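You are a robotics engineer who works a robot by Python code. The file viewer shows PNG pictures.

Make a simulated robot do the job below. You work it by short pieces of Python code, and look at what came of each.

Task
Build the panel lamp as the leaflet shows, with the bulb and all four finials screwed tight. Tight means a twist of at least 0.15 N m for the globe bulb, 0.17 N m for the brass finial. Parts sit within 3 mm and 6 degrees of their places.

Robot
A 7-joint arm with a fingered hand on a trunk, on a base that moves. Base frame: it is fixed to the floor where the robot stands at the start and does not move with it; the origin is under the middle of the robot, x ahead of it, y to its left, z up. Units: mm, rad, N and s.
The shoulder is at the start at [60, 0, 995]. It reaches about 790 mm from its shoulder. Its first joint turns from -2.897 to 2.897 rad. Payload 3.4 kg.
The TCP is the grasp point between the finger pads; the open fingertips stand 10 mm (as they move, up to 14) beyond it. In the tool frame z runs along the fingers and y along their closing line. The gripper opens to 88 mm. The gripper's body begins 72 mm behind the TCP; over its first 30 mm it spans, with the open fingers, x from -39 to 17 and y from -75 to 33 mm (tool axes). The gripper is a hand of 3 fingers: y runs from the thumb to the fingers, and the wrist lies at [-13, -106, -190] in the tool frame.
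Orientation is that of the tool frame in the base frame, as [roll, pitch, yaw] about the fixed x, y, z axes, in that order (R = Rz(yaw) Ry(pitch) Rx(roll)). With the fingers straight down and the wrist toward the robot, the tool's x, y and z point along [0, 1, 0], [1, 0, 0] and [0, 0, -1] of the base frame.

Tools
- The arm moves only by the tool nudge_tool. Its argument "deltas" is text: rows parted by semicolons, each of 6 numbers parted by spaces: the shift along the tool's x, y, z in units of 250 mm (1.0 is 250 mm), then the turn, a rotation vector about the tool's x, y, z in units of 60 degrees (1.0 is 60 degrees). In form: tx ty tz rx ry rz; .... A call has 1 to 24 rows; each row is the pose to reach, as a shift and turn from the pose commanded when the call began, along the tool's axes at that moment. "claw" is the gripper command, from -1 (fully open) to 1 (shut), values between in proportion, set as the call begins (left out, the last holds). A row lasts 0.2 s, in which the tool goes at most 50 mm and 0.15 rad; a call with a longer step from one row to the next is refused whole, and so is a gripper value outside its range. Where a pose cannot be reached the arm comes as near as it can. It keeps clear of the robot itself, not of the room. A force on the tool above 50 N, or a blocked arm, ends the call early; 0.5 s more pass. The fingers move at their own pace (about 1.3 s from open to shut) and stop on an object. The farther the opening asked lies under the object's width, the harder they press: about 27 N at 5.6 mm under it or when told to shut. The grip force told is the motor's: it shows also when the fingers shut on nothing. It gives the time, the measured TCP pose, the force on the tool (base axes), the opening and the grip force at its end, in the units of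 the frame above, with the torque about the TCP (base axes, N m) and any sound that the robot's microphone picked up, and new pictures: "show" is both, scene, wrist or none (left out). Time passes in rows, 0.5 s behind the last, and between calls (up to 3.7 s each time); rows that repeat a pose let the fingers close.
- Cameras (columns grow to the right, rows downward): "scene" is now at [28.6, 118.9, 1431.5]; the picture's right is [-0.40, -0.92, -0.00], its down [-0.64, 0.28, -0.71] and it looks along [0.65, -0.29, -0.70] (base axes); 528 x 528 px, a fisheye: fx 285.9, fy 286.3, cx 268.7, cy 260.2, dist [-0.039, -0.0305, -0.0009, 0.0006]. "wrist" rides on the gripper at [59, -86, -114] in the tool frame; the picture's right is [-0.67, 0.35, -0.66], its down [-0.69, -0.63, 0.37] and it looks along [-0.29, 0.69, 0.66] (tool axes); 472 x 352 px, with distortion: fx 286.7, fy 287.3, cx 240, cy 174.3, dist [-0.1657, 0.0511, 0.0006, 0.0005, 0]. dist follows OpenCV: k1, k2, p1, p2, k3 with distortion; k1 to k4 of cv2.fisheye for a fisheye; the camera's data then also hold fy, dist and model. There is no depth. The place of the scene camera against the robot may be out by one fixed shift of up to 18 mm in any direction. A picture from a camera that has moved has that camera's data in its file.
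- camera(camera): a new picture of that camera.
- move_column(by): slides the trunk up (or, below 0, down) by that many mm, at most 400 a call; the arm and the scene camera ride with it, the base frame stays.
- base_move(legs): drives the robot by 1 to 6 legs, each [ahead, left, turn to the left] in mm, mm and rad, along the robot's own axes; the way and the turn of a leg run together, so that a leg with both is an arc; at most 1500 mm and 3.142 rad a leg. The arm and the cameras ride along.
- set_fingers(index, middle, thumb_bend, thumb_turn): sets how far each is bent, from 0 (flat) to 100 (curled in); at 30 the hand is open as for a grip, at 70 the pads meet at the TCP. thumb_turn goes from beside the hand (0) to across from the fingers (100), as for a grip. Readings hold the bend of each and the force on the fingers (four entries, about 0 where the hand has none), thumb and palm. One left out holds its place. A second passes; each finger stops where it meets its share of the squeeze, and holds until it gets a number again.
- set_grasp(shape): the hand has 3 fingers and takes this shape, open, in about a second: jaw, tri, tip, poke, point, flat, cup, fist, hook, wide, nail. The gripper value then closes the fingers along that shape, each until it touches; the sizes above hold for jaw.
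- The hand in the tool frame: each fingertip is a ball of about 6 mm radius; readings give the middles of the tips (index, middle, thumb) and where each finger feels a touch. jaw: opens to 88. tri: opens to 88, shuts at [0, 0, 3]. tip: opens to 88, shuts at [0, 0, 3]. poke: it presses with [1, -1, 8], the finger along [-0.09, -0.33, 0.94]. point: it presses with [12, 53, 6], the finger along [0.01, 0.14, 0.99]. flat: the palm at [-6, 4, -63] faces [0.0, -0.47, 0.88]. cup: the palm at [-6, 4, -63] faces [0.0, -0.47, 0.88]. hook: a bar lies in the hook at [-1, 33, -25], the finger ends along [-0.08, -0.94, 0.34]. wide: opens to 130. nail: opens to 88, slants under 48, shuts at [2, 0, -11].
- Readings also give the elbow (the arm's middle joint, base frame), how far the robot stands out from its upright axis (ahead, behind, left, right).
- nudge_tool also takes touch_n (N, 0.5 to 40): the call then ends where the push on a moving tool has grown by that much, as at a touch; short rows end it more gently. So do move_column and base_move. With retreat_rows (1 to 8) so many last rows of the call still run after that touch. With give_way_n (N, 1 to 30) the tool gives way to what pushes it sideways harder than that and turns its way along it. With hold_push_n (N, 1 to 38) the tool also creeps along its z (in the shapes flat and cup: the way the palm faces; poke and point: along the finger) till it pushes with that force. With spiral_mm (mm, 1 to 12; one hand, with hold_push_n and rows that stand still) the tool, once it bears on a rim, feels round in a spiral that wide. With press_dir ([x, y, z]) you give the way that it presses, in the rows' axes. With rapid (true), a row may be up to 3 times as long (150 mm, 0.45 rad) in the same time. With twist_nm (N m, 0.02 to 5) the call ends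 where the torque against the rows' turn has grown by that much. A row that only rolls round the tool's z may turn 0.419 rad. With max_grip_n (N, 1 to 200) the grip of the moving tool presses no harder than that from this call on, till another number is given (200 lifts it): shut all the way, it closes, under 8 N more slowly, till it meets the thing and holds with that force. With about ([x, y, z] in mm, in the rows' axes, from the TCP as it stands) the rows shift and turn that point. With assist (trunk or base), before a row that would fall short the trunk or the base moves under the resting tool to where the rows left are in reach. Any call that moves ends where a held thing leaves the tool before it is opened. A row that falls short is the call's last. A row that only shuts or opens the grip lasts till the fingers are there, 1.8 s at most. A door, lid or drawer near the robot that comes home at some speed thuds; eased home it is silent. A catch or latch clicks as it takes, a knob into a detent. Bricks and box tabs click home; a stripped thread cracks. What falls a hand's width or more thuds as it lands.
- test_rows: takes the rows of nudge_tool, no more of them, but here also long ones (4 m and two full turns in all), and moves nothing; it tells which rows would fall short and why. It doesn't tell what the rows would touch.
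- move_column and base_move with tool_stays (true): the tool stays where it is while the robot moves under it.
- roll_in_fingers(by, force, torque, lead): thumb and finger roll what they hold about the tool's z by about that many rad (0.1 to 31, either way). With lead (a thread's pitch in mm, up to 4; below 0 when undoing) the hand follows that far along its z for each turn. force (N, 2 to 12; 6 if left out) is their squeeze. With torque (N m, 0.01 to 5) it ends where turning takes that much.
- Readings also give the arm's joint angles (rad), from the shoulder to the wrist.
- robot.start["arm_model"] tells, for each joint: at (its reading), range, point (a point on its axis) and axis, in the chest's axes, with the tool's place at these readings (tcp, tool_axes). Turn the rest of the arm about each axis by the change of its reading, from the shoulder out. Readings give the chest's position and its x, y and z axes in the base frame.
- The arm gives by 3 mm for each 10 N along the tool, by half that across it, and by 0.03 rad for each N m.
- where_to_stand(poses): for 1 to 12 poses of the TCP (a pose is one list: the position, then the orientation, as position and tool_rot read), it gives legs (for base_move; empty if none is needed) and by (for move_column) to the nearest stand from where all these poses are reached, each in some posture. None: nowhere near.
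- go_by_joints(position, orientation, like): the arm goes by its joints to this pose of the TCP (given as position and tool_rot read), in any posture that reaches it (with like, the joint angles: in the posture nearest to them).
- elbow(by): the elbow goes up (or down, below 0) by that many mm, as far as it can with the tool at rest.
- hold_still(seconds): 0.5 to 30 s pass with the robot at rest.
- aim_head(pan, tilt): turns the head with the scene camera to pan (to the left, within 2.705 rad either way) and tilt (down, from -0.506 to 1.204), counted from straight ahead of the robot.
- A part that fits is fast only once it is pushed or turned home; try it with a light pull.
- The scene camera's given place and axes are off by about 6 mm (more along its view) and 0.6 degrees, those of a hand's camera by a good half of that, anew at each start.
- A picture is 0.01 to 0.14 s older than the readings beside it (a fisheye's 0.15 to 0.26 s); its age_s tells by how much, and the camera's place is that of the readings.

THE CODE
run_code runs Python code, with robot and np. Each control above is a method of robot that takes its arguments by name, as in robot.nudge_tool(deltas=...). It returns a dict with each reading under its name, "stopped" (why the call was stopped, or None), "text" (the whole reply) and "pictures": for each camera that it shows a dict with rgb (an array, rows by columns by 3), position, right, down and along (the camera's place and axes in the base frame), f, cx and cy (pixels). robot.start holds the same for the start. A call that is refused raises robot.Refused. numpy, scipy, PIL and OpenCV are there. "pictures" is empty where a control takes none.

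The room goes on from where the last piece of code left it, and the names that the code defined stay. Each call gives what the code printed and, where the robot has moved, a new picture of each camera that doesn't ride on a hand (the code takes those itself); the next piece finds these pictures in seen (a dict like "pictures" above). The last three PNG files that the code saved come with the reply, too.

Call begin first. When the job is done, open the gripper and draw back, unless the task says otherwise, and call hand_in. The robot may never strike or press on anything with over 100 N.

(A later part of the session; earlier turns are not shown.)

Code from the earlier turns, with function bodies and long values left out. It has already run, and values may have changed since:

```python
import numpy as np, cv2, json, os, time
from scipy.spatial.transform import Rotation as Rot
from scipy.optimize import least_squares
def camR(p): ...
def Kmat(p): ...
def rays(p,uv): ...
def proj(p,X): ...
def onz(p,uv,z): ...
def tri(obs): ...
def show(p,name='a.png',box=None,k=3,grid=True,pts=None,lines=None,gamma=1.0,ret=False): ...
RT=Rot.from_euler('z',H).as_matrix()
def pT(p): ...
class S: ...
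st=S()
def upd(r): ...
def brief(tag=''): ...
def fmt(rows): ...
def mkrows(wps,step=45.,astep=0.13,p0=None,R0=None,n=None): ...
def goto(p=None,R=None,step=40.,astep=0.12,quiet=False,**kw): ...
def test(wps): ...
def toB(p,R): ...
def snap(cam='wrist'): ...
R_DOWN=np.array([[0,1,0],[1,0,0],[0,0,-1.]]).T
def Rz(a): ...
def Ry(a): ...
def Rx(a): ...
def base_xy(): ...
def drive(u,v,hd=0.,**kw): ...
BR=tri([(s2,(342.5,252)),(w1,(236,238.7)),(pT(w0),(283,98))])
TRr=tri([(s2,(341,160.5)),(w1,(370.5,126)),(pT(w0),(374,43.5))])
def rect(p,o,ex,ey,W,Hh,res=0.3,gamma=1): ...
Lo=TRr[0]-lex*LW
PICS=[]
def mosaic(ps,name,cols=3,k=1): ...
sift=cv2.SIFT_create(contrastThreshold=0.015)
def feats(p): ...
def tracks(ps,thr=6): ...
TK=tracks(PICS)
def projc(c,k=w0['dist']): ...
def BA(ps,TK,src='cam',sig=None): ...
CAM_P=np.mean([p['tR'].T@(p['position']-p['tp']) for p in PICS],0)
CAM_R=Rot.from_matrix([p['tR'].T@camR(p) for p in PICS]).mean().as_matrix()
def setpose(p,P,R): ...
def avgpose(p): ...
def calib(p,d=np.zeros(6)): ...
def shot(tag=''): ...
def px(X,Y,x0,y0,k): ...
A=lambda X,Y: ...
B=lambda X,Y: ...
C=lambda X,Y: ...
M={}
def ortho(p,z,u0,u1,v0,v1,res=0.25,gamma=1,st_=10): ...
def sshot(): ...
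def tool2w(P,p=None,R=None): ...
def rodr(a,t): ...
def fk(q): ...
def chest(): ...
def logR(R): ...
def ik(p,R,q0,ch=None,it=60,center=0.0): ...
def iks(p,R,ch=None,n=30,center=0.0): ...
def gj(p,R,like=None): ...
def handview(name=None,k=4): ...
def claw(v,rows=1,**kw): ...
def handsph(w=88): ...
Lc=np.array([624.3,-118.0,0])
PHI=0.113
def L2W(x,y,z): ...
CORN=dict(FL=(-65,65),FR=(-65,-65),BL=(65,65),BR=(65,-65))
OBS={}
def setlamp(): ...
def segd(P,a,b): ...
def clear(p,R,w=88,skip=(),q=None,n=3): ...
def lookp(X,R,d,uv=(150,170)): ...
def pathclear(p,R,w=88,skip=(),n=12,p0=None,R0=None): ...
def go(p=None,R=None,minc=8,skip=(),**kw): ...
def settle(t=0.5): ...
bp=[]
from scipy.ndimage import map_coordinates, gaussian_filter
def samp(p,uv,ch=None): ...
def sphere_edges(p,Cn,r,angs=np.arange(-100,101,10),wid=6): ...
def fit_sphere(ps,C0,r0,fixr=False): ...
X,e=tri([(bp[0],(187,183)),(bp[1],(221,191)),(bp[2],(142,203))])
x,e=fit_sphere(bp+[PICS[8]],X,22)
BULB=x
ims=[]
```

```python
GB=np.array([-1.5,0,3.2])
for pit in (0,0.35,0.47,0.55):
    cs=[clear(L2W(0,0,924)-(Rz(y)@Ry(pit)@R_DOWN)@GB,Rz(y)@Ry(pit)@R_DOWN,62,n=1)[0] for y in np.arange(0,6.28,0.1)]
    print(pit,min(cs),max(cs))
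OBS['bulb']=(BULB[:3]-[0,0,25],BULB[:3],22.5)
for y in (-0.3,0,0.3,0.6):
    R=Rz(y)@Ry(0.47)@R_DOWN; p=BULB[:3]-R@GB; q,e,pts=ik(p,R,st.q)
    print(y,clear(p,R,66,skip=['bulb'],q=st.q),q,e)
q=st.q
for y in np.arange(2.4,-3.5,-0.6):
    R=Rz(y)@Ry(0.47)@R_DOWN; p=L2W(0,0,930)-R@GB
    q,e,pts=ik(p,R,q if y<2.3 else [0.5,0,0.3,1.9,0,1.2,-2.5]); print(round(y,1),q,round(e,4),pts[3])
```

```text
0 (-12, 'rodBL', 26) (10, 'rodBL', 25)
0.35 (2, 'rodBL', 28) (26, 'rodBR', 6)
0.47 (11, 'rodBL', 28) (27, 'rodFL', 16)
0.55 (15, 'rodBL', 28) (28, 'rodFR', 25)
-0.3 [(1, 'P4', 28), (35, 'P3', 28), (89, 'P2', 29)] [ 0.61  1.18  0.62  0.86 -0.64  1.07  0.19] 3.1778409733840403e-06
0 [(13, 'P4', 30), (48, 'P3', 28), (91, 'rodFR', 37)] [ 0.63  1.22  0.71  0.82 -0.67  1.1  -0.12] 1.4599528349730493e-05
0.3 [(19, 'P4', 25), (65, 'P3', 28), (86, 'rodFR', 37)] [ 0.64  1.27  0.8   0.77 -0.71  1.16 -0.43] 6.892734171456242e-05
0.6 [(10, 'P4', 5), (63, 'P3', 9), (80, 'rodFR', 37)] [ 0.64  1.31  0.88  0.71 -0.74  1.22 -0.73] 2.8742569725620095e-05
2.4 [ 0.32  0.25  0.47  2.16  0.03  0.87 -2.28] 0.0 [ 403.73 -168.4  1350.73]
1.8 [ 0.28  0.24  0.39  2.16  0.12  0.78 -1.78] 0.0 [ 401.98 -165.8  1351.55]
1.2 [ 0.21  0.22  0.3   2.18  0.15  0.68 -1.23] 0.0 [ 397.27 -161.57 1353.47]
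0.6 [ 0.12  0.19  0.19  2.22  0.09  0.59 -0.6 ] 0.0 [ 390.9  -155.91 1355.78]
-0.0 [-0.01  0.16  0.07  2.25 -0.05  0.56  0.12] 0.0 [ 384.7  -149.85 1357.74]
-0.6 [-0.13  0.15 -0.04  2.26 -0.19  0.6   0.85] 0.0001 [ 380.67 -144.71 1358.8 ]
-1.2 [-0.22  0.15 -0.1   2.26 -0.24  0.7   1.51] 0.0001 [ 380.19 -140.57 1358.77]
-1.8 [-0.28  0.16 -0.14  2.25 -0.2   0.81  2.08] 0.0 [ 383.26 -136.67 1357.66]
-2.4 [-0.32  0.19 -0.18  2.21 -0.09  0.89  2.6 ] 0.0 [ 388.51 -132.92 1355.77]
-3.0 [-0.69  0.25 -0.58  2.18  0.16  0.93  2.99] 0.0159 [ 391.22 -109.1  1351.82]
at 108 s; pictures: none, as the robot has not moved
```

```python
def cw(w): return float(np.clip(1-(w+1)/44.,-1,1))
def fine(p=None,R=None,tol=0.5,n=3,**kw):
    p=st.p.copy() if p is None else np.array(p,float); R=st.R.copy() if R is None else R
    for i in range(n):
        e=np.linalg.norm(st.p-p); ea=np.linalg.norm(logR(st.R.T@R))
        if e<tol and ea<0.003: break
        rows=mkrows([(p,R)],20,0.1); r=upd(robot.nudge_tool(deltas=fmt(rows+[rows[-1]]*2),**kw))
        if r.get('stopped'): break
    return st.p-p
def fing(): 
    r=st.r; print('w',st.w,'gf',r.get('gripper_force'),'tips',r['fingertips'],'ff',r['finger forces'],'bend',r['bend'])
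RB=Rz(0.25)@Ry(0.52)@R_DOWN; pB=BULB[:3]-RB@GB
claw(cw(66))
go([790,-345,1000],RB,quiet=True)
go(pB+[0,0,70],RB,quiet=True)
go(pB+[0,0,0],RB,skip=['bulb'],step=15,touch_n=4)
print(fine(pB,RB)); fing()
a=shot('bulbgrip'); show(a,'a.png',k=2.5,pts=proj(a,tool2w(st.r['fingertips'])))
print(st.r['text'])
```

```text
goto err 1.2 0.004 p [ 836.1 -325.9  889. ] z [-0.48 -0.12 -0.87] y [ 0.84  0.22 -0.5 ] F [-0.2  0.5 -0.1] M [-0.   -0.02  0.02] w 66.6 gf 0.0 stop None
[ 0.61 -0.39 -0.23]
w 66.6 gf 0.1 tips [[5.0, 38.3, 2.7], [-8.7, 39.8, 2.1], [0.0, -39.7, 1.8]] ff [0.1, 0.0, 0.0, 0.1, 0.0, 0.0] bend [39.0, 39.0, 40.0, 99.0]
clock: 119.3
position: [646.8, -623.4, 889.4]
tool_rot: [-2.623, -0.001, 1.427]
force: [-0.7, 0.8, 0.7]
mean force: [-0.06, 0.05, -0.2]
moment: [0.0, -0.01, 0.0]
grip_width: 66.6
gripper_force: 0.1
shape: jaw
bend: [39.0, 39.0, 40.0, 99.0]
finger forces: [0.1, 0.0, 0.0, 0.1, 0.0, 0.0]
fingertips: [[5.0, 38.3, 2.7], [-8.7, 39.8, 2.1], [0.0, -39.7, 1.8]]
joint angles: [0.541, 1.311, 0.689, 0.606, -0.625, 1.241, -0.428]
elbow: [397.7, -452.9, 1146.4]
joints allow a turn about the tool's z of: [1.396, 0.0]
trunk travel left (down, up): [-579.0, 11.0]
robot x, y, heading: [170.3, -237.0, -0.394]
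stands out: [661.0, 275.0, 277.0, 281.0]
chest position: [170.7, -236.2, 1104.9]
chest axes: [[0.9224, -0.3863, -0.0002], [0.3863, 0.9224, -0.0001], [0.0002, 0.0, 1.0]]
head pan, tilt: [-0.002, 0.85]
at 119 s; pictures: scene, a.png
```

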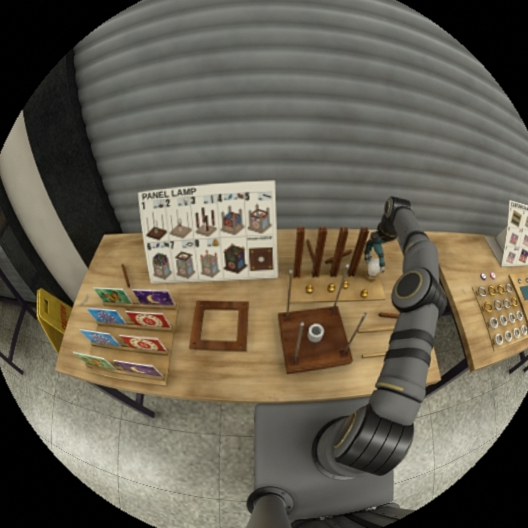

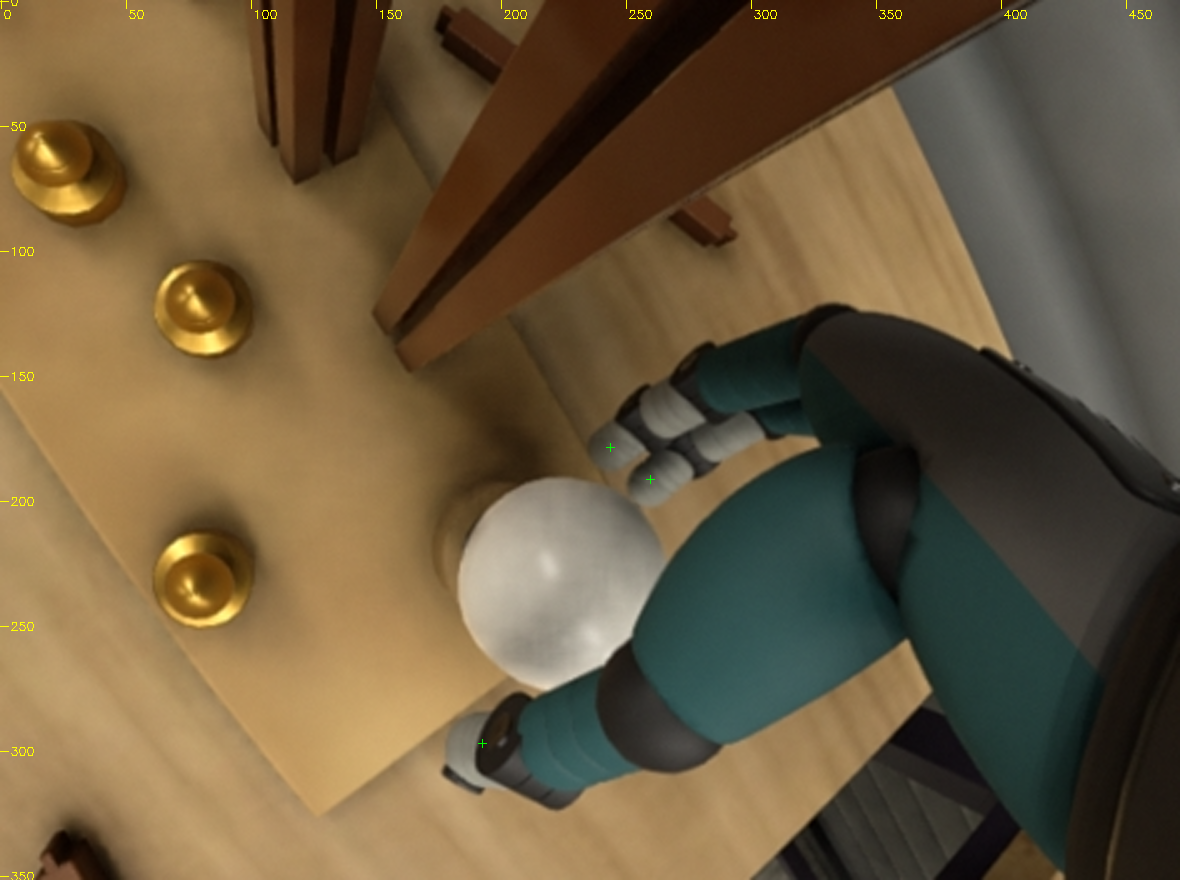

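```python
def insph(p,C0,r=22.4):
    # globe centre in a picture, using the whole visible outline
    x=np.array(C0,float)
    for wid in (6,3):
        d=x-p['position']; d/=np.linalg.norm(d); out=[]
        e1=camR(p)[:,0]-d*(d@camR(p)[:,0]); e1/=np.linalg.norm(e1); e2=np.cross(d,e1)
        for a in np.radians(np.arange(120,320,8)):
            e=np.cos(a)*e1+np.sin(a)*e2; rr=np.linspace(r-wid,r+wid,61)
            uv=proj(p,x+rr[:,None]*e); b=samp(p,uv)[:,2]; g=-np.gradient(gaussian_filter(b,2)); i=g.argmax(); out.append(uv[i])
        D=rays(p,out)
        x=least_squares(lambda x:np.linalg.norm(np.cross(x-p['position'],D),axis=1)-r,x,loss='soft_l1',f_scale=0.2).x
    return x,np.array(out)
def w2tool(X,p=None): 
    return (np.array(X)-(st.p if p is None else p['tp']))@(st.R if p is None else p['tR'])
x,_=insph(a,BULB[:3]); print(w2tool(x))
r=claw(1,rows=6,max_grip_n=12); fing(); brief()
a=shot(); x,o=insph(a,BULB[:3]); print(w2tool(x),x)
goto(st.p+[0,0,45],step=8,touch_n=8); fing()
b=shot(); x,o2=insph(b,tool2w(GB)[0]); print(w2tool(x))
mosaic([show(a,k=1.6,ret=True,pts=o),show(b,k=1.6,ret=True,pts=o2)],'a.png',cols=2)
```

```text
[-0.87  0.1   3.94]
w 38.2 gf 12.3 tips [[4.7, 25.6, 2.3], [-9.6, 24.7, 2.9], [0.4, -25.9, 3.2]] ff [7.2, 4.2, 0.0, 0.0, 11.4, 0.0] bend [52.0, 53.0, 52.0, 100.0]
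 p [ 836.7 -327.2  889.6] z [-0.48 -0.12 -0.87] y [ 0.84  0.22 -0.5 ] F [0.6 0.2 0.1] M [ 0.03 -0.02  0.  ] w 38.2 gf 12.3 stop None
[-1.14 -0.69  3.88] [ 834.54 -328.9   886.57]
goto err 1.6 0.000 p [ 835.9 -326.4  933.4] z [-0.48 -0.12 -0.87] y [ 0.84  0.22 -0.5 ] F [-0.2  0.1  0.6] M [-0.01 -0.03  0.02] w 37.8 gf 11.8 stop None
w 37.8 gf 11.8 tips [[4.7, 25.6, 2.3], [-9.6, 24.7, 2.9], [-1.4, -26.0, 3.2]] ff [7.0, 4.5, 0.0, 0.0, 11.4, 0.0] bend [53.0, 53.0, 53.0, 100.0]
[-1.64 -0.38  2.81]
at 124 s; pictures: scene, a.png
```

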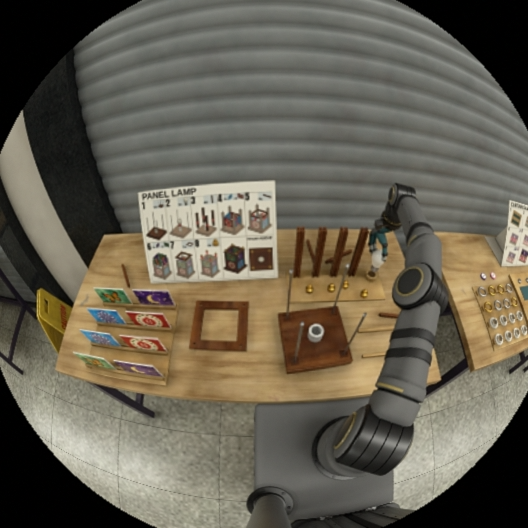

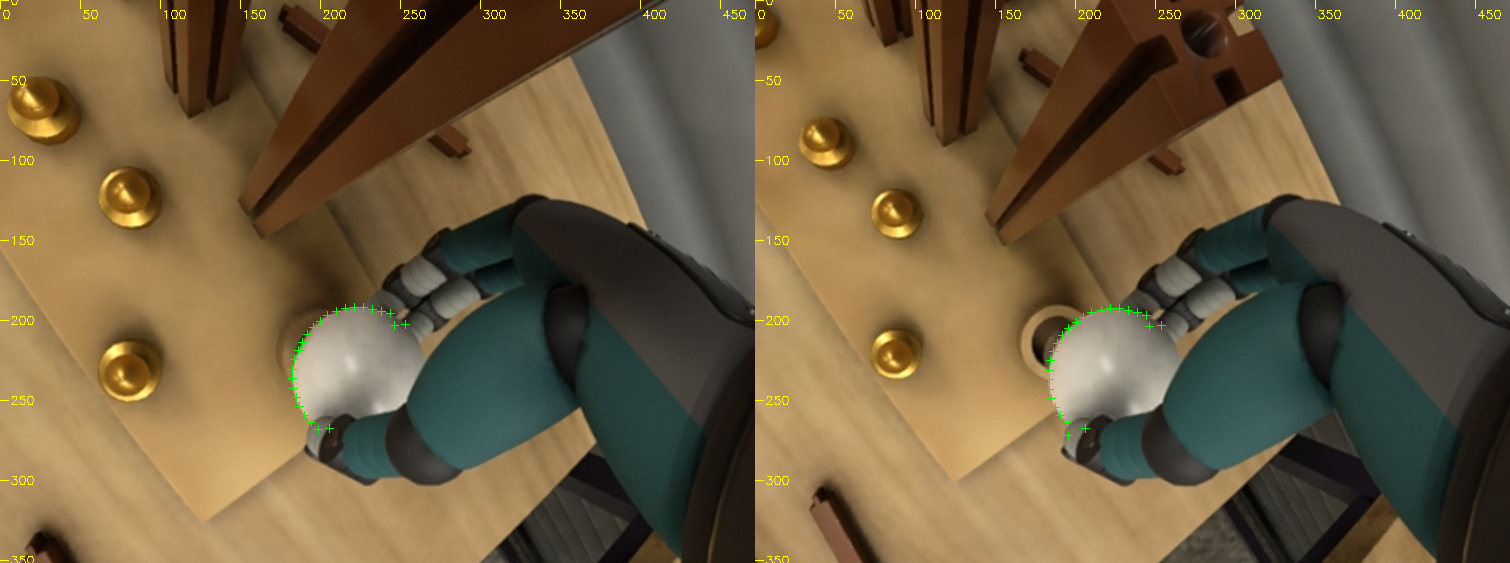

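```python
del OBS['bulb']
GBn=np.array([-1.4,-0.4,3.3])
go(st.p+[-20,-10,230],quiet=True)
SB=[]
def sview(p,X,half=60,k=6,lines=None,pts=None,gamma=0.8):
    c=proj(p,X)[0]; return show(p,box=(c[0]-half,c[1]-half,c[0]+half,c[1]+half),k=k,ret=True,lines=lines,pts=pts,gamma=gamma)
ims=[]
for P,y in (([600,-100,1290],0.6),([560,-20,1330],1.4),([540,-20,1330],2.2)):
    R=Rz(y)@Ry(0.52)@R_DOWN
    go(P,R,quiet=True); settle(); s=sshot(); SB.append(s); c=tool2w(GBn)[0]; print(st.q)
    ims.append(sview(s,c-[0,0,15],45,7,lines=[proj(s,[c+[0,0,22],c-[0,0,62]])],pts=proj(s,[c])))
mosaic(ims,'a.png',cols=3)
```

```text
goto err 137.5 0.002 p [ 827.  -330.3 1026.5] z [-0.48 -0.12 -0.87] y [ 0.84  0.22 -0.49] F [ 0.3  1.  -1.2] M [ 0.02 -0.    0.01] w 37.9 gf 11.8 stop None
[ 1.09 -0.06  1.17  1.23  0.12  1.83 -0.49]
[ 0.77  0.13  1.43  1.03 -0.05  2.   -0.77]
goto err 11.7 0.516 p [ 551.7  -20.5 1329.9] z [ 0.07 -0.49 -0.87] y [-0.09  0.86 -0.49] F [-0.5 -0.9 -0.4] M [-0.01 -0.02  0.  ] w 37.6 gf 11.4 stop None
[ 1.11  0.06  1.68  1.07  0.06  2.01 -1.09]
at 133 s; pictures: scene, a.png
```

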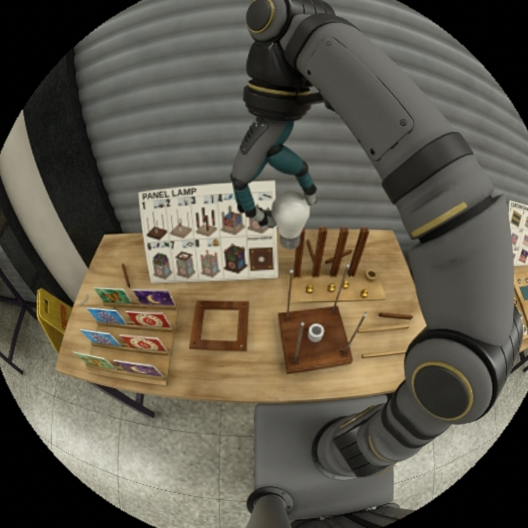

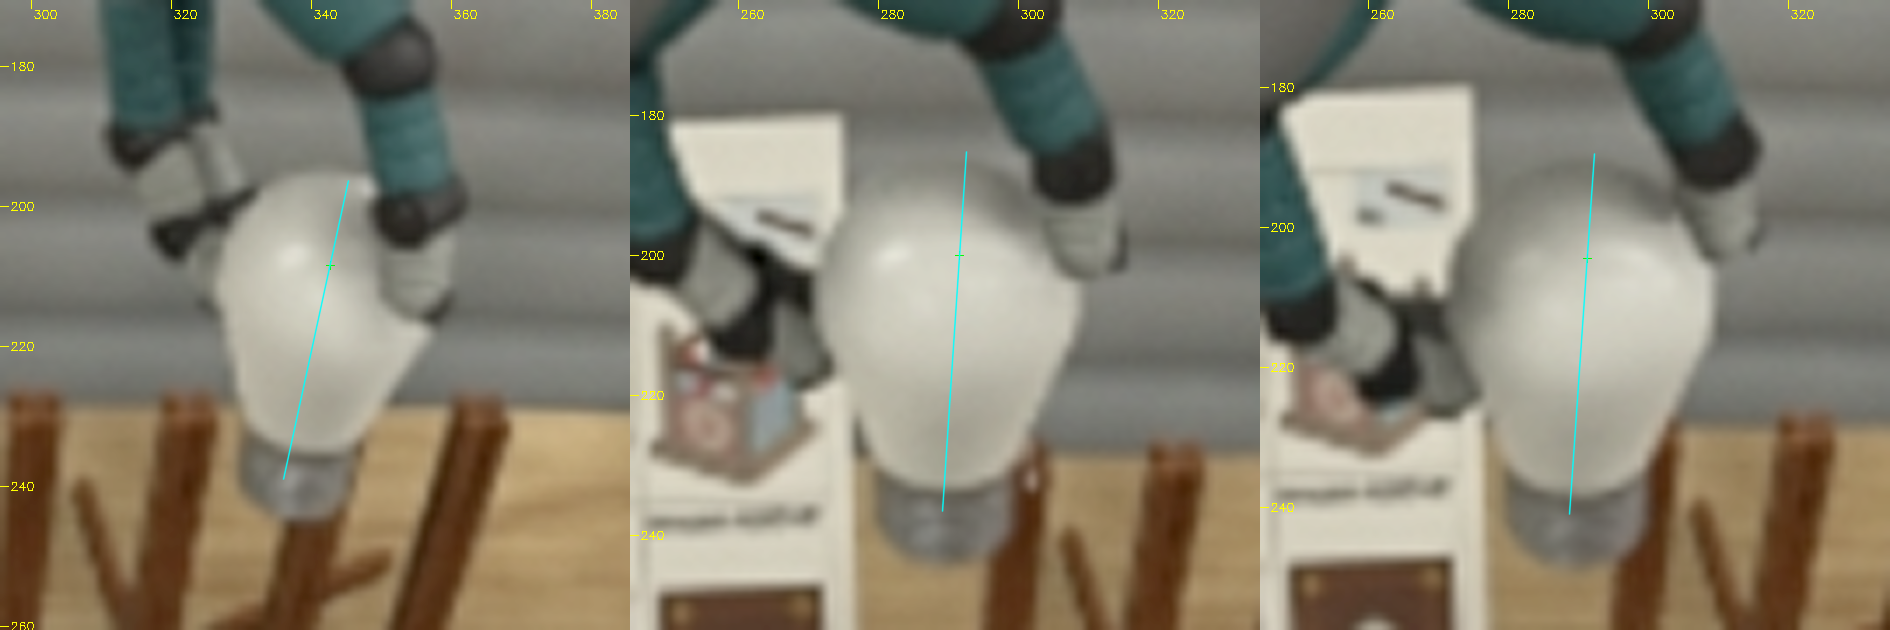

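```python
def go(p=None,R=None,minc=8,skip=(),**kw):
    p=st.p.copy() if p is None else np.array(p,float); R=st.R.copy() if R is None else R
    c=pathclear(p,R,max(st.w,20),skip)
    if c[0]<minc: raise RuntimeError('clearance %s'%(c,))
    r=goto(p,R,**kw)
    if not r.get('stopped') and (np.linalg.norm(st.p-p)>7 or np.linalg.norm(logR(st.R.T@R))>0.04): raise RuntimeError('fell short: '+r['text'][:400])
    return r
# 3D landmarks with descriptors from the wrist views
LM=[];LD=[]
for X0,obs in TK:
    X,e=tri([(PICS[a],uv) for a,uv in obs])
    if np.abs(e).max()<0.8 and len(obs)>=3:
        for a,uv in obs:
            i=np.argmin(np.linalg.norm(PICS[a]['kp']-uv,axis=1)); LM.append(X); LD.append(PICS[a]['de'][i])
LM=np.array(LM);LD=np.array(LD); print(len(LM))
def scene_matches(s,rad=9):
    g=cv2.resize(cv2.cvtColor(s['rgb'],cv2.COLOR_RGB2GRAY),None,fx=2,fy=2,interpolation=cv2.INTER_CUBIC)
    k,d=sift.detectAndCompute(g,None); uv=(np.array([x.pt for x in k])-0.25+0.5)/2-0.5
    pu=proj(s,LM); out=[]
    for i in range(len(uv)):
        near=np.where(np.linalg.norm(pu-uv[i],axis=1)<rad)[0]
        if len(near):
            dd=np.linalg.norm(LD[near]-d[i],axis=1); j=dd.argmin()
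            if dd[j]<260: out.append((LM[near[j]],uv[i]))
    return out
SM=[(s,scene_matches(s)) for s in SB]; print([len(m) for s,m in SM])
near=[(SB[0],px(327,287,*( (proj(SB[0],tool2w(GBn,SB[0]['tp'],SB[0]['tR'])[0]-[0,0,15])[0]-45).astype(int)),7))]
def scorr(s,x):
    q=dict(s); 
    if 'raw' not in q: q['raw']=(s['position'].copy(),camR(s))
    P,R=q['raw']; setpose(q,P+R@x[:3],R@Rot.from_rotvec(x[3:]/1000).as_matrix()); return q
def bulb_outline(c,ax,s,L=(0,10,20,30,42),): pass
obsn=[]
for i,(X,Y) in enumerate(((327,287),(947-630,291),(1582-1260,291))):
    s=SB[i]; c=tool2w(GBn,s['tp'],s['tR'])[0]; o=(proj(s,c-[0,0,15])[0]-45).astype(int); obsn.append((s,c,np.array(px(X,Y,o[0],o[1],7))))
def f(x):
    r=[(proj(scorr(s,x),np.array([a for a,b in m]))-np.array([b for a,b in m])).ravel() for s,m in SM]
    r+=[3*(proj(scorr(s,x),c)[0]-uv) for s,c,uv in obsn]
    return np.concatenate(r)
sol=least_squares(f,np.zeros(6),loss='soft_l1',f_scale=0.4); SCORR=sol.x; print(SCORR,np.median(np.abs(sol.fun)),sol.fun[-6:]/3)
for s in SB:
    q=scorr(s,SCORR); print(proj(q,[L2W(-65,65,1058),L2W(65,65,1058),[850.3,-84,1024]]))
q=scorr(SB[0],SCORR)
show(q,'a.png',box=(170,200,420,390),k=5,pts=proj(q,[L2W(x,y,z) for x,y in CORN.values() for z in (848,1058)]+[[850.3,v,1024] for v in (-84,-144,-204,-264)]+[M[k] for k in ('f1','f2','f3','f4','sock','cFL','cFR','cBL','cBR')]))
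```

```text
2392
[142, 123, 122]
[ 3.4  -8.16  7.45 -2.11 -3.08  6.71] 0.2277015128818647 [ 0.25  0.45 -0.03 -0.57 -1.07  0.05]
[[302.55 322.57]
 [291.22 270.11]
 [300.85 228.73]]
[[302.57 322.57]
 [291.24 270.11]
 [300.87 228.74]]
[[302.6  322.48]
 [291.27 270.04]
 [300.89 228.68]]
at 133 s; pictures: a.png
```

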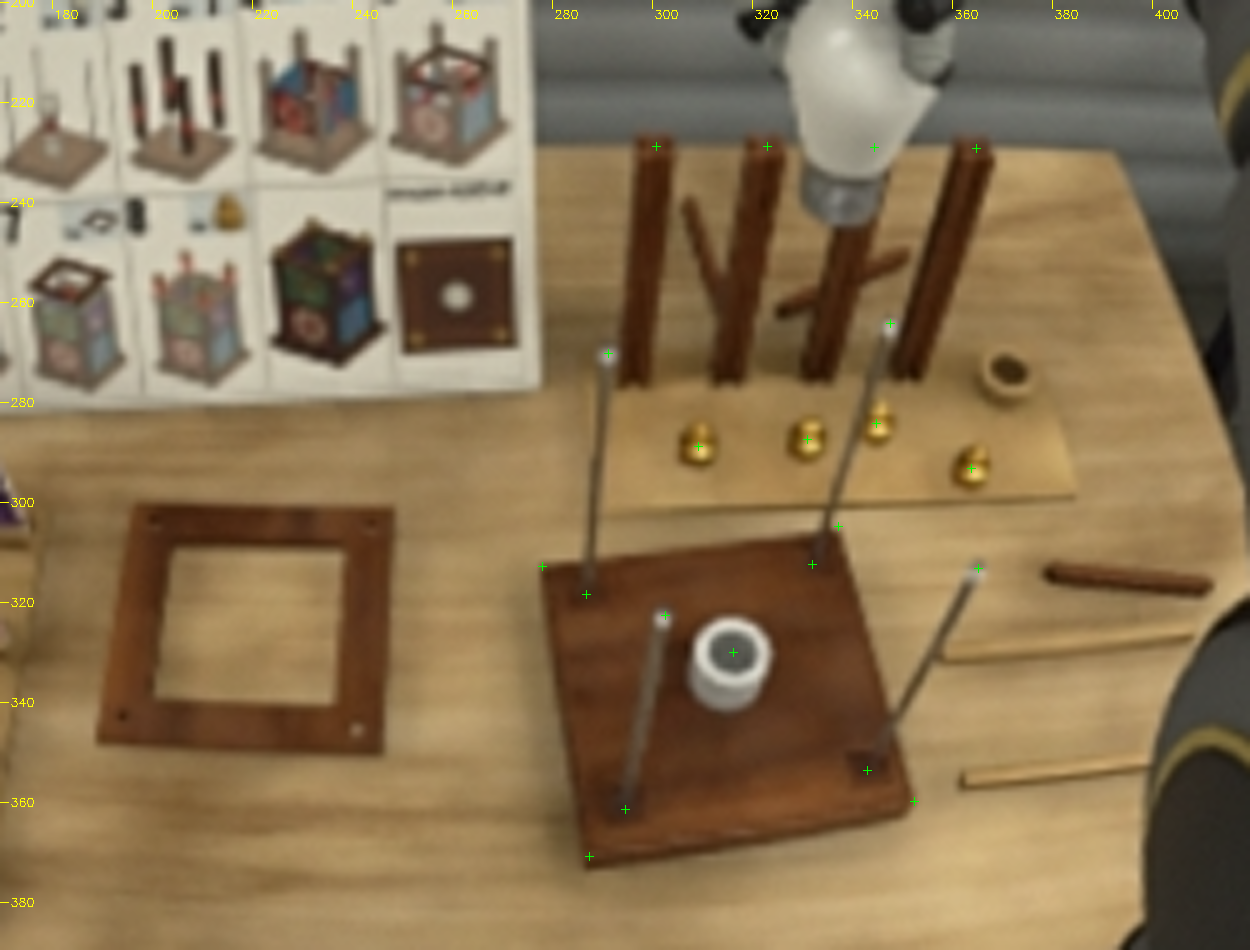

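```python
man=[(L2W(-65,65,1057),(662,619)),(L2W(65,65,1057),(608,355)),(L2W(65,-65,1057),(890,328)),(L2W(-65,-65,1057),(975,571)),(M['sock'],(733,654)),([850.3,-84,1024],(655,146)),([850.3,-144,1024],(767,146)),([850.3,-264,1024],(974,149))]
def f2(x):
    q=scorr(SB[0],x)
    return np.r_[f(x),np.concatenate([5*(proj(q,X)[0]-px(a,b,170,200,5)) for X,(a,b) in man])]
sol=least_squares(f2,SCORR,loss='soft_l1',f_scale=1.0); SCORR=sol.x; print(SCORR,np.median(np.abs(sol.fun)),sol.fun[-22:-16]/3,sol.fun[-16:]/5)
def sshot():
    p=scorr(snap('scene'),SCORR); p['tp']=st.p.copy(); p['tR']=st.R.copy(); return p
def circ(c,ax,r,n=40):
    ax=np.array(ax,float)/np.linalg.norm(ax); e1=np.cross(ax,[0.3,1,0.1]); e1/=np.linalg.norm(e1); e2=np.cross(ax,e1); t=np.linspace(0,2*np.pi,n)
    return np.array(c)+r*(np.cos(t)[:,None]*e1+np.sin(t)[:,None]*e2)
# lateral offset of the cap (55 mm under the globe's centre) against the globe's centre, per view
A_=[];b_=[]
for i,(g,cp) in enumerate((((327,287),(298,485)),((947-630,291),(945-630,525)),((1582-1260,291),(1577-1260,527)))):
    s=scorr(SB[i],SCORR); c=tool2w(GBn,s['tp'],s['tR'])[0]; o=(proj(SB[i],c-[0,0,15])[0]-45).astype(int)
    ug=np.array(px(*g,o[0],o[1],7)); uc=np.array(px(*cp,o[0],o[1],7)); uc=uc-ug+proj(s,c)[0]
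    n=np.cross(rays(s,proj(s,c))[0],rays(s,uc)[0]); n/=np.linalg.norm(n)
    Ry_=s['tR']@(Ry(0.52)@R_DOWN).T; n=Ry_.T@n; A_.append(n[:2]); b_.append(n[2]); print(n)
t=np.linalg.lstsq(np.array(A_),np.array(b_),rcond=None)[0]; print('cap offset per unit length (hand fwd, left)',t.round(3),np.array(A_)@t-b_)
```

```text
[ 3.88 -8.99  7.66 -2.84 -3.61  6.07] 0.2427634427266696 [ 0.16  0.83 -0.23 -0.12 -1.28  0.52] [ 0.36 -0.32 -0.07 -0.01 -0.15 -0.47  0.36 -0.06 -0.04 -0.33  0.26  0.04 -0.04  0.11  0.36  0.04]
[ 0.77  0.63 -0.05]
[ 0.99  0.1  -0.04]
[ 0.98 -0.18 -0.03]
cap offset per unit length (hand fwd, left) [-0.04 -0.03] [ 0. -0.  0.]
at 133 s; pictures: none, as the robot has not moved
```

```python
def alignR(R,a_tool,tgt=(0,0,-1.)):
    a=R@a_tool; a/=np.linalg.norm(a); tgt=np.array(tgt,float); v=np.cross(a,tgt); s=np.linalg.norm(v)
    return (rodr(v/s,np.arctan2(s,a@tgt)) if s>1e-9 else np.eye(3))@R
ab=(Ry(0.52)@R_DOWN).T@np.array([t[0],t[1],-1]); ab/=np.linalg.norm(ab)
RB0=alignR(Ry(0.52)@R_DOWN,ab)
SOCK=np.array([624.3,-117.9,883.6])
R=Rz(0.9)@RB0
go([600,-80,1220],R,quiet=True)
go(SOCK+[0,0,270]-R@GBn,R,quiet=True)
go(SOCK+[0,0,72]-R@GBn,R,step=25); print(fine(SOCK+[0,0,72]-R@GBn,R)); print(st.q,clear(st.p,st.R,40,q=st.q)); fing()
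a=shot('bulb over'); s=sshot(); x,o=insph(a,tool2w(GBn)[0]); print(x,w2tool(x))
mosaic([show(a,k=2,ret=True,pts=o,lines=[proj(a,circ(SOCK,[0,0,1],19.5))]),sview(s,SOCK+[0,0,30],44,8,lines=[proj(s,[SOCK,SOCK+[0,0,95]])])],'a.png',cols=2)
```

```text
goto err 2.5 0.005 p [ 622.1 -116.5  958. ] z [-0.31 -0.35 -0.89] y [ 0.54  0.7  -0.47] F [-0.1 -0.  -0.2] M [-0.02  0.01  0.  ] w 38.0 gf 12.0 stop None
[-0.92  0.33  0.02]
[ 1.07  0.45  1.26  2.14 -0.4   0.8  -0.48] [(22, 'rodBL', 9), (41, 'rodBR', 25), (47, 'rodFL', 28)]
w 38.0 gf 12.0 tips [[4.7, 25.6, 2.3], [-9.1, 25.3, 2.8], [0.3, -25.9, 3.4]] ff [7.1, 4.7, 0.0, 0.0, 11.3, 0.0] bend [53.0, 53.0, 53.0, 100.0]
[ 623.18 -117.95  956.79] [-1.47 -1.31  2.46]
at 142 s; pictures: scene, a.png
```

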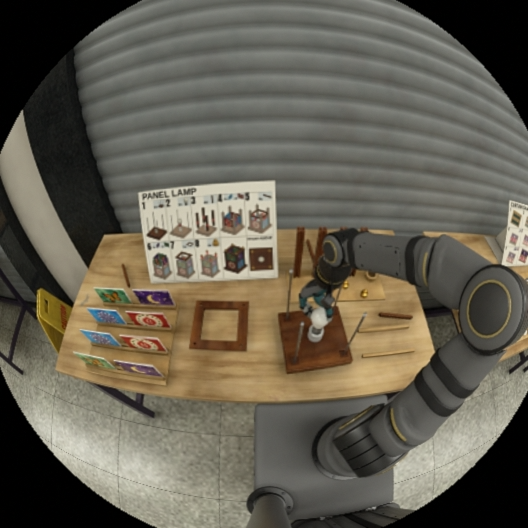

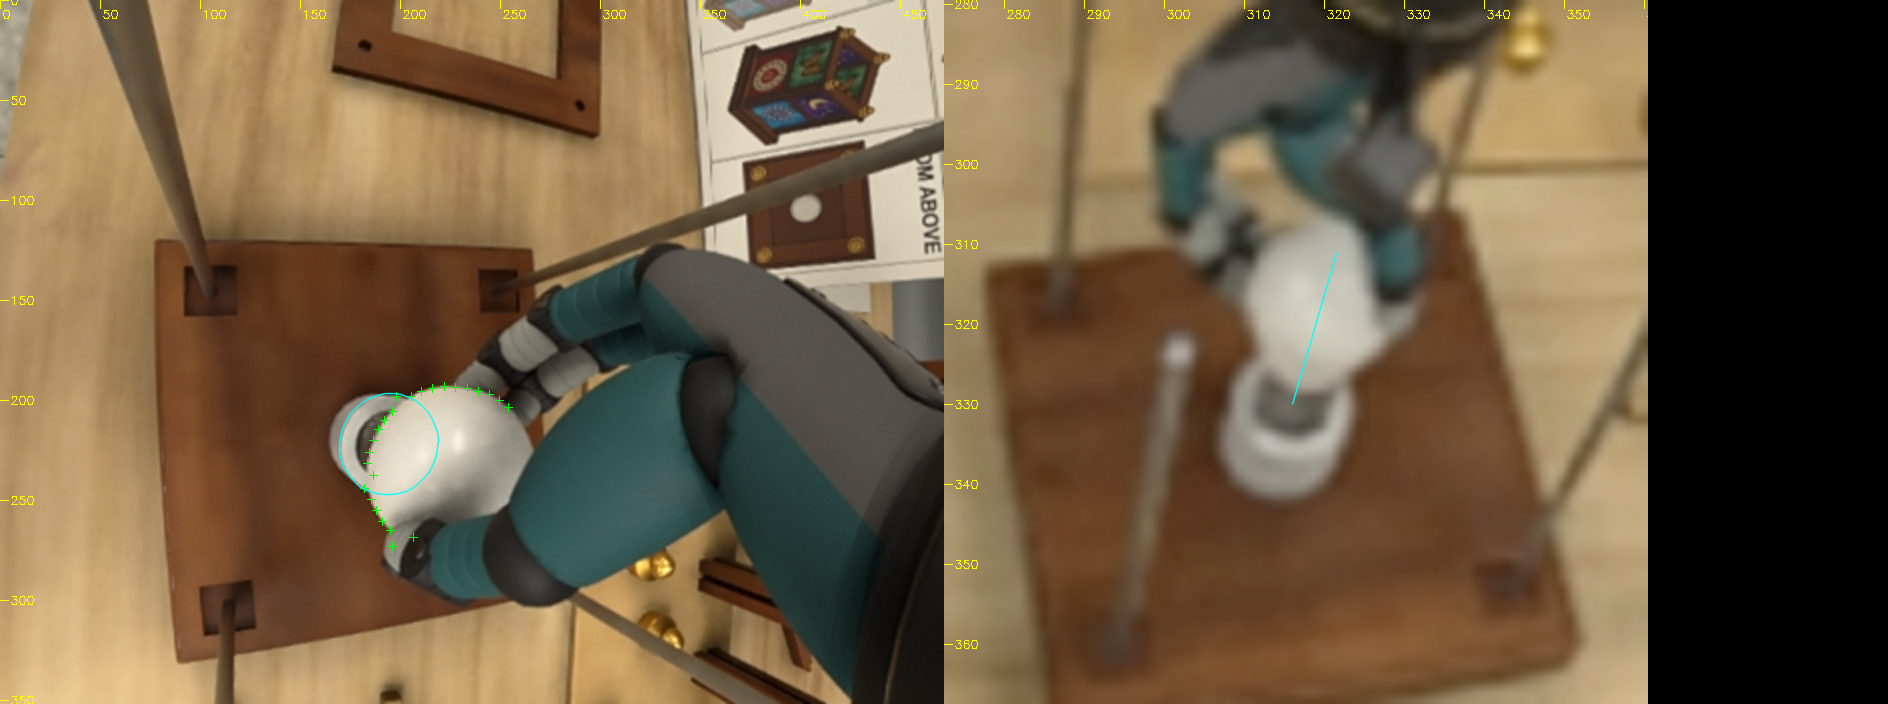

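```python
def rel(d,n=None,step=2.,R=None,tail=0,**kw):
    d=np.array(d,float); n=n or min(24-tail,max(1,int(np.ceil(np.linalg.norm(d)/step))))
    rows=mkrows([(st.p+d,st.R if R is None else R)],n=n); rows+= [rows[-1]]*tail
    return upd(robot.nudge_tool(deltas=fmt(rows),**kw))
def mf(t=0.6):
    r=settle(t); return RT.T@np.array(r.get('mean force',r['force']),float)
rel([0.6,0,0],tail=1)
r=rel([0,0,-34],step=1.5,touch_n=3); brief(); print(r['text'][:200]); fing()
print('centre',tool2w(GBn)[0],'F',mf())
a=shot(); s=sshot()
mosaic([show(a,k=2,ret=True),sview(s,SOCK+[0,0,30],44,8,lines=[proj(s,[SOCK,SOCK+[0,0,95]])])],'a.png',cols=2)
```

```text
p [ 624.8 -114.9  935.1] z [-0.32 -0.34 -0.88] y [ 0.54  0.7  -0.47] F [-1.8 -1.5  0.5] M [ 0.02 -0.02 -0.03] w 37.5 gf 12.1 stop stopped in row 17: the force on the tool changed by as much as was asked; the commanded pose now lies on the row's line, as far along as the tool got
clock: 146.2
position: [532.8, -345.9, 935.1]
tool_rot: [-2.656, -0.035, 2.07]
force: [-2.2, -0.7, 0.5]
moment: [0.01, -0.03, -0.03]
grip_width: 37.5
gripper_force: 12.1
shape: jaw
bend: [54.0, 54.0, 
w 37.5 gf 12.1 tips [[5.5, 24.3, 2.5], [-9.8, 23.5, 3.8], [-0.3, -27.6, 2.7]] ff [7.1, 4.4, 0.1, 0.1, 12.7, 0.0] bend [54.0, 54.0, 52.0, 100.0]
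centre [ 624.59 -117.16  932.32] F [-1.49  0.37  0.79]
at 147 s; pictures: scene, a.png
```

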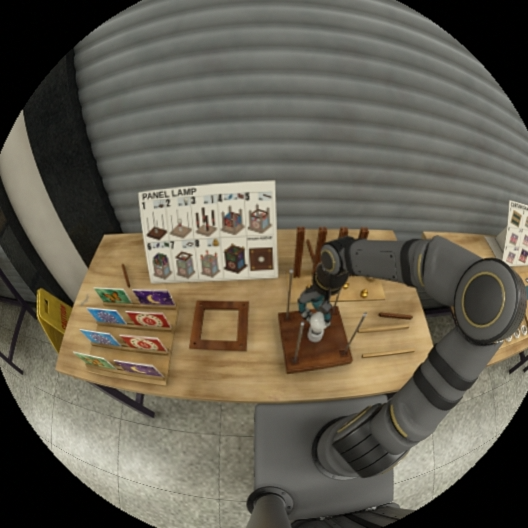

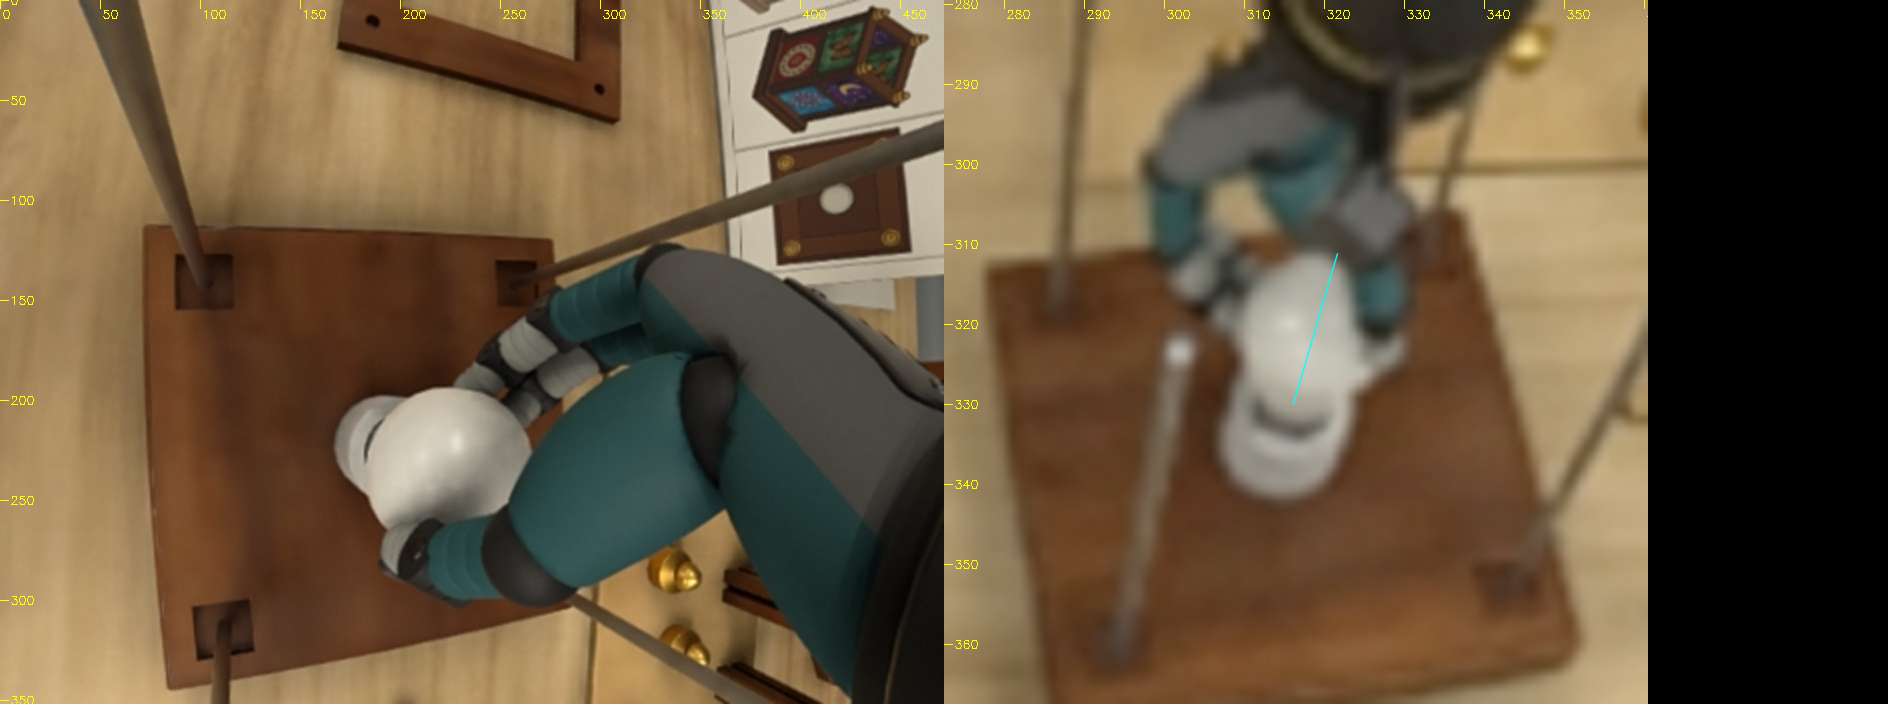

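```python
def spinrows(ang,axis_p,n,dz=0.,p0=None,R0=None):
    p0=st.p if p0 is None else p0; R0=st.R if R0 is None else R0
    a=np.array([axis_p[0],axis_p[1],0.])
    wps=[(a+Rz(ang*i/n)@(p0-a)+[0,0,dz*i/n],Rz(ang*i/n)@R0) for i in range(1,n+1)]
    return mkrows(wps,n=1)
def yawof(R,Rref): 
    D=R@Rref.T; return np.arctan2(D[1,0],D[0,0])
def spin(ang,axis_p,astep=0.12,dz=0.,push=None,tail=0,**kw):
    n=min(24-tail,int(np.ceil(abs(ang)/astep))); rows=spinrows(ang,axis_p,n,dz); rows+=[rows[-1]]*tail
    if push: kw.update(hold_push_n=push,press_dir=list(map(float,st.R.T@np.array([0,0,-1.]))))
    R0=st.R.copy(); r=upd(robot.nudge_tool(deltas=fmt(rows),**kw)); r['turned']=yawof(st.R,R0); return r
r=spin(-1.2,SOCK,push=2.5,twist_nm=0.2); print(r['text']); print('centre',tool2w(GBn)[0],r['turned']); brief()
a=shot(); x,o=insph(a,tool2w(GBn)[0]); print(x,w2tool(x)); show(a,'a.png',k=2,pts=o)
```

```text
clock: 149.4
position: [533.9, -349.4, 934.6]
tool_rot: [-2.661, -0.04, 0.868]
force: [0.0, -0.8, 1.2]
moment: [-0.02, -0.01, 0.02]
grip_width: 37.5
gripper_force: 11.9
shape: jaw
bend: [54.0, 54.0, 52.0, 100.0]
finger forces: [7.1, 5.1, 0.1, 0.0, 12.6, 0.0]
fingertips: [[5.5, 24.3, 2.5], [-9.8, 23.5, 3.8], [-0.9, -26.6, 2.6]]
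touch: [[4.3, 21.2, 3.8], [-8.4, 21.1, 3.5], [-1.5, -22.3, 2.2]]
joint angles: [0.726, 0.222, 0.82, 2.244, -0.332, 0.602, 0.639]
elbow: [280.2, -320.5, 1355.0]
joints allow a turn about the tool's z of: [2.793, -3.491]
trunk travel left (down, up): [-579.0, 11.0]
robot x, y, heading: [170.3, -237.0, -0.394]
stands out: [442.0, 275.0, 277.0, 281.0]
chest position: [170.2, -234.0, 1105.7]
chest axes: [[0.9224, -0.3863, 0.0005], [0.3863, 0.9224, -0.0005], [-0.0003, 0.0007, 1.0]]
head pan, tilt: [-0.002, 0.85]
centre [ 624.94 -118.33  931.8 ] -1.2021069594337574
 p [ 627.1 -117.7  934.6] z [-0.43  0.17 -0.89] y [ 0.85 -0.25 -0.46] F [ 0.3 -0.7  1.2] M [-0.01 -0.02  0.02] w 37.5 gf 11.9 stop None
[ 624.25 -118.09  932.49] [-1.35 -1.37  3.03]
at 149 s; pictures: scene, a.png
```

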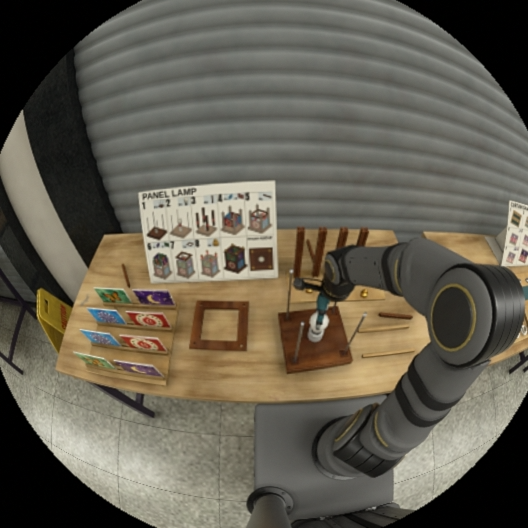

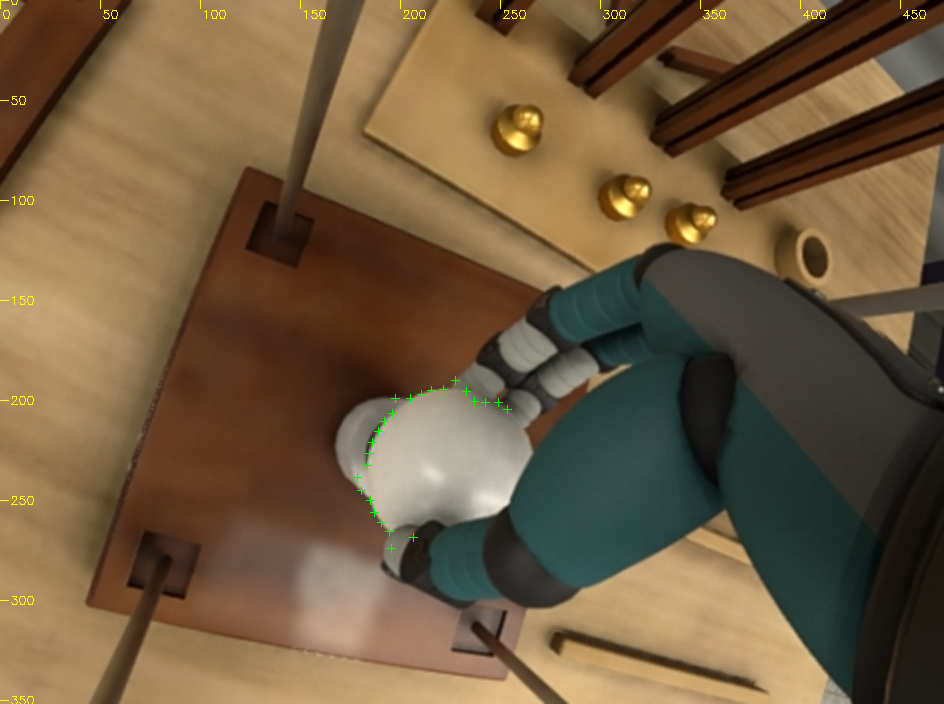

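```python
TURN=-1.2
def stat(tag=''):
    r=st.r; print(tag,'centre',tool2w(GBn)[0],'yaw %.2f'%yawof(st.R,RB0),'turn %.2f'%TURN,'F',st.F,'M',st.M,'q',st.q[4:],'stop',r.get('stopped'),[l for l in r['text'].split('\n') if 'sound' in l or 'hear' in l], r['fingertips'][2])
for i in range(2):
    r=spin(-1.05,SOCK,push=3,twist_nm=0.2); TURN+=r['turned']; stat()
    if r.get('stopped'): break
```

```text
centre [ 624.88 -118.64  931.5 ] yaw -1.36 turn -2.25 F [-1.93  1.26  3.2 ] M [-0.04 -0.02  0.02] q [-0.39  0.71  1.78] stop None [] [-0.4, -27.3, 2.1]
 centre [ 623.46 -116.89  931.69] yaw -2.41 turn -3.30 F [0.11 0.26 3.  ] M [-0.03  0.03  0.05] q [-0.28  0.89  2.79] stop None [] [-0.4, -27.3, 2.1]
at 154 s; pictures: scene
```

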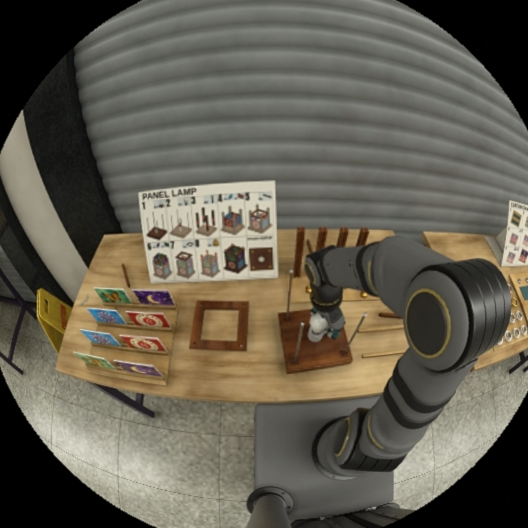

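```python
def rewind(yaw,zc):
    claw(cw(60),rows=3)
    y=yawof(st.R,RB0)
    if y>0 and st.q[6]>1.5: y-=2*np.pi
    k=int(np.ceil(abs(yaw-y)/2.6))
    for i in range(k): 
        r=spin((yaw-y)/k,SOCK,astep=0.125)
        if r.get('stopped'): raise RuntimeError(r['text'])
    R=Rz(yaw)@RB0; fine(np.array([SOCK[0],SOCK[1],zc])-R@GBn,R,tol=0.9,n=2)
def insph2(p,C0,r=22.4):
    # globe against the dark base only
    x=np.array(C0,float)
    for wid in (5,2.5):
        d=x-p['position']; d/=np.linalg.norm(d); out=[]
        e1=camR(p)[:,0]-d*(d@camR(p)[:,0]); e1/=np.linalg.norm(e1); e2=np.cross(d,e1)
        for a in np.radians(np.arange(0,360,6)):
            e=np.cos(a)*e1+np.sin(a)*e2; rr=np.linspace(r-wid,r+wid,61)
            uv=proj(p,x+rr[:,None]*e); c=samp(p,uv); b=c[:,2]; g=-np.gradient(gaussian_filter(b,2)); i=g.argmax()
            if c[-1,0]>c[-1,2]*1.25 and c[0,2]>0.8*c[0,0] and c[0,0]>0.9*c[0,2]: out.append(uv[i])
        D=rays(p,out)
        x=least_squares(lambda x:np.r_[np.linalg.norm(np.cross(x-p['position'],D),axis=1)-r],x,loss='soft_l1',f_scale=0.2).x
    return x,np.array(out)
rewind(2.3,932); stat()
a=shot(); x,o=insph2(a,tool2w(GBn)[0]); print(x,w2tool(x)); show(a,'a.png',k=2,pts=o)
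```

```text
centre [ 623.34 -118.3   933.02] yaw 2.30 turn -3.30 F [-0.94 -0.61  0.2 ] M [ 0.   -0.01  0.01] q [-0.61  1.02 -1.65] stop None [] [-0.6, -38.1, 2.4]
[ 624.69 -117.12  933.3 ] [-3.18 -0.58  3.01]
at 166 s; pictures: scene, a.png
```

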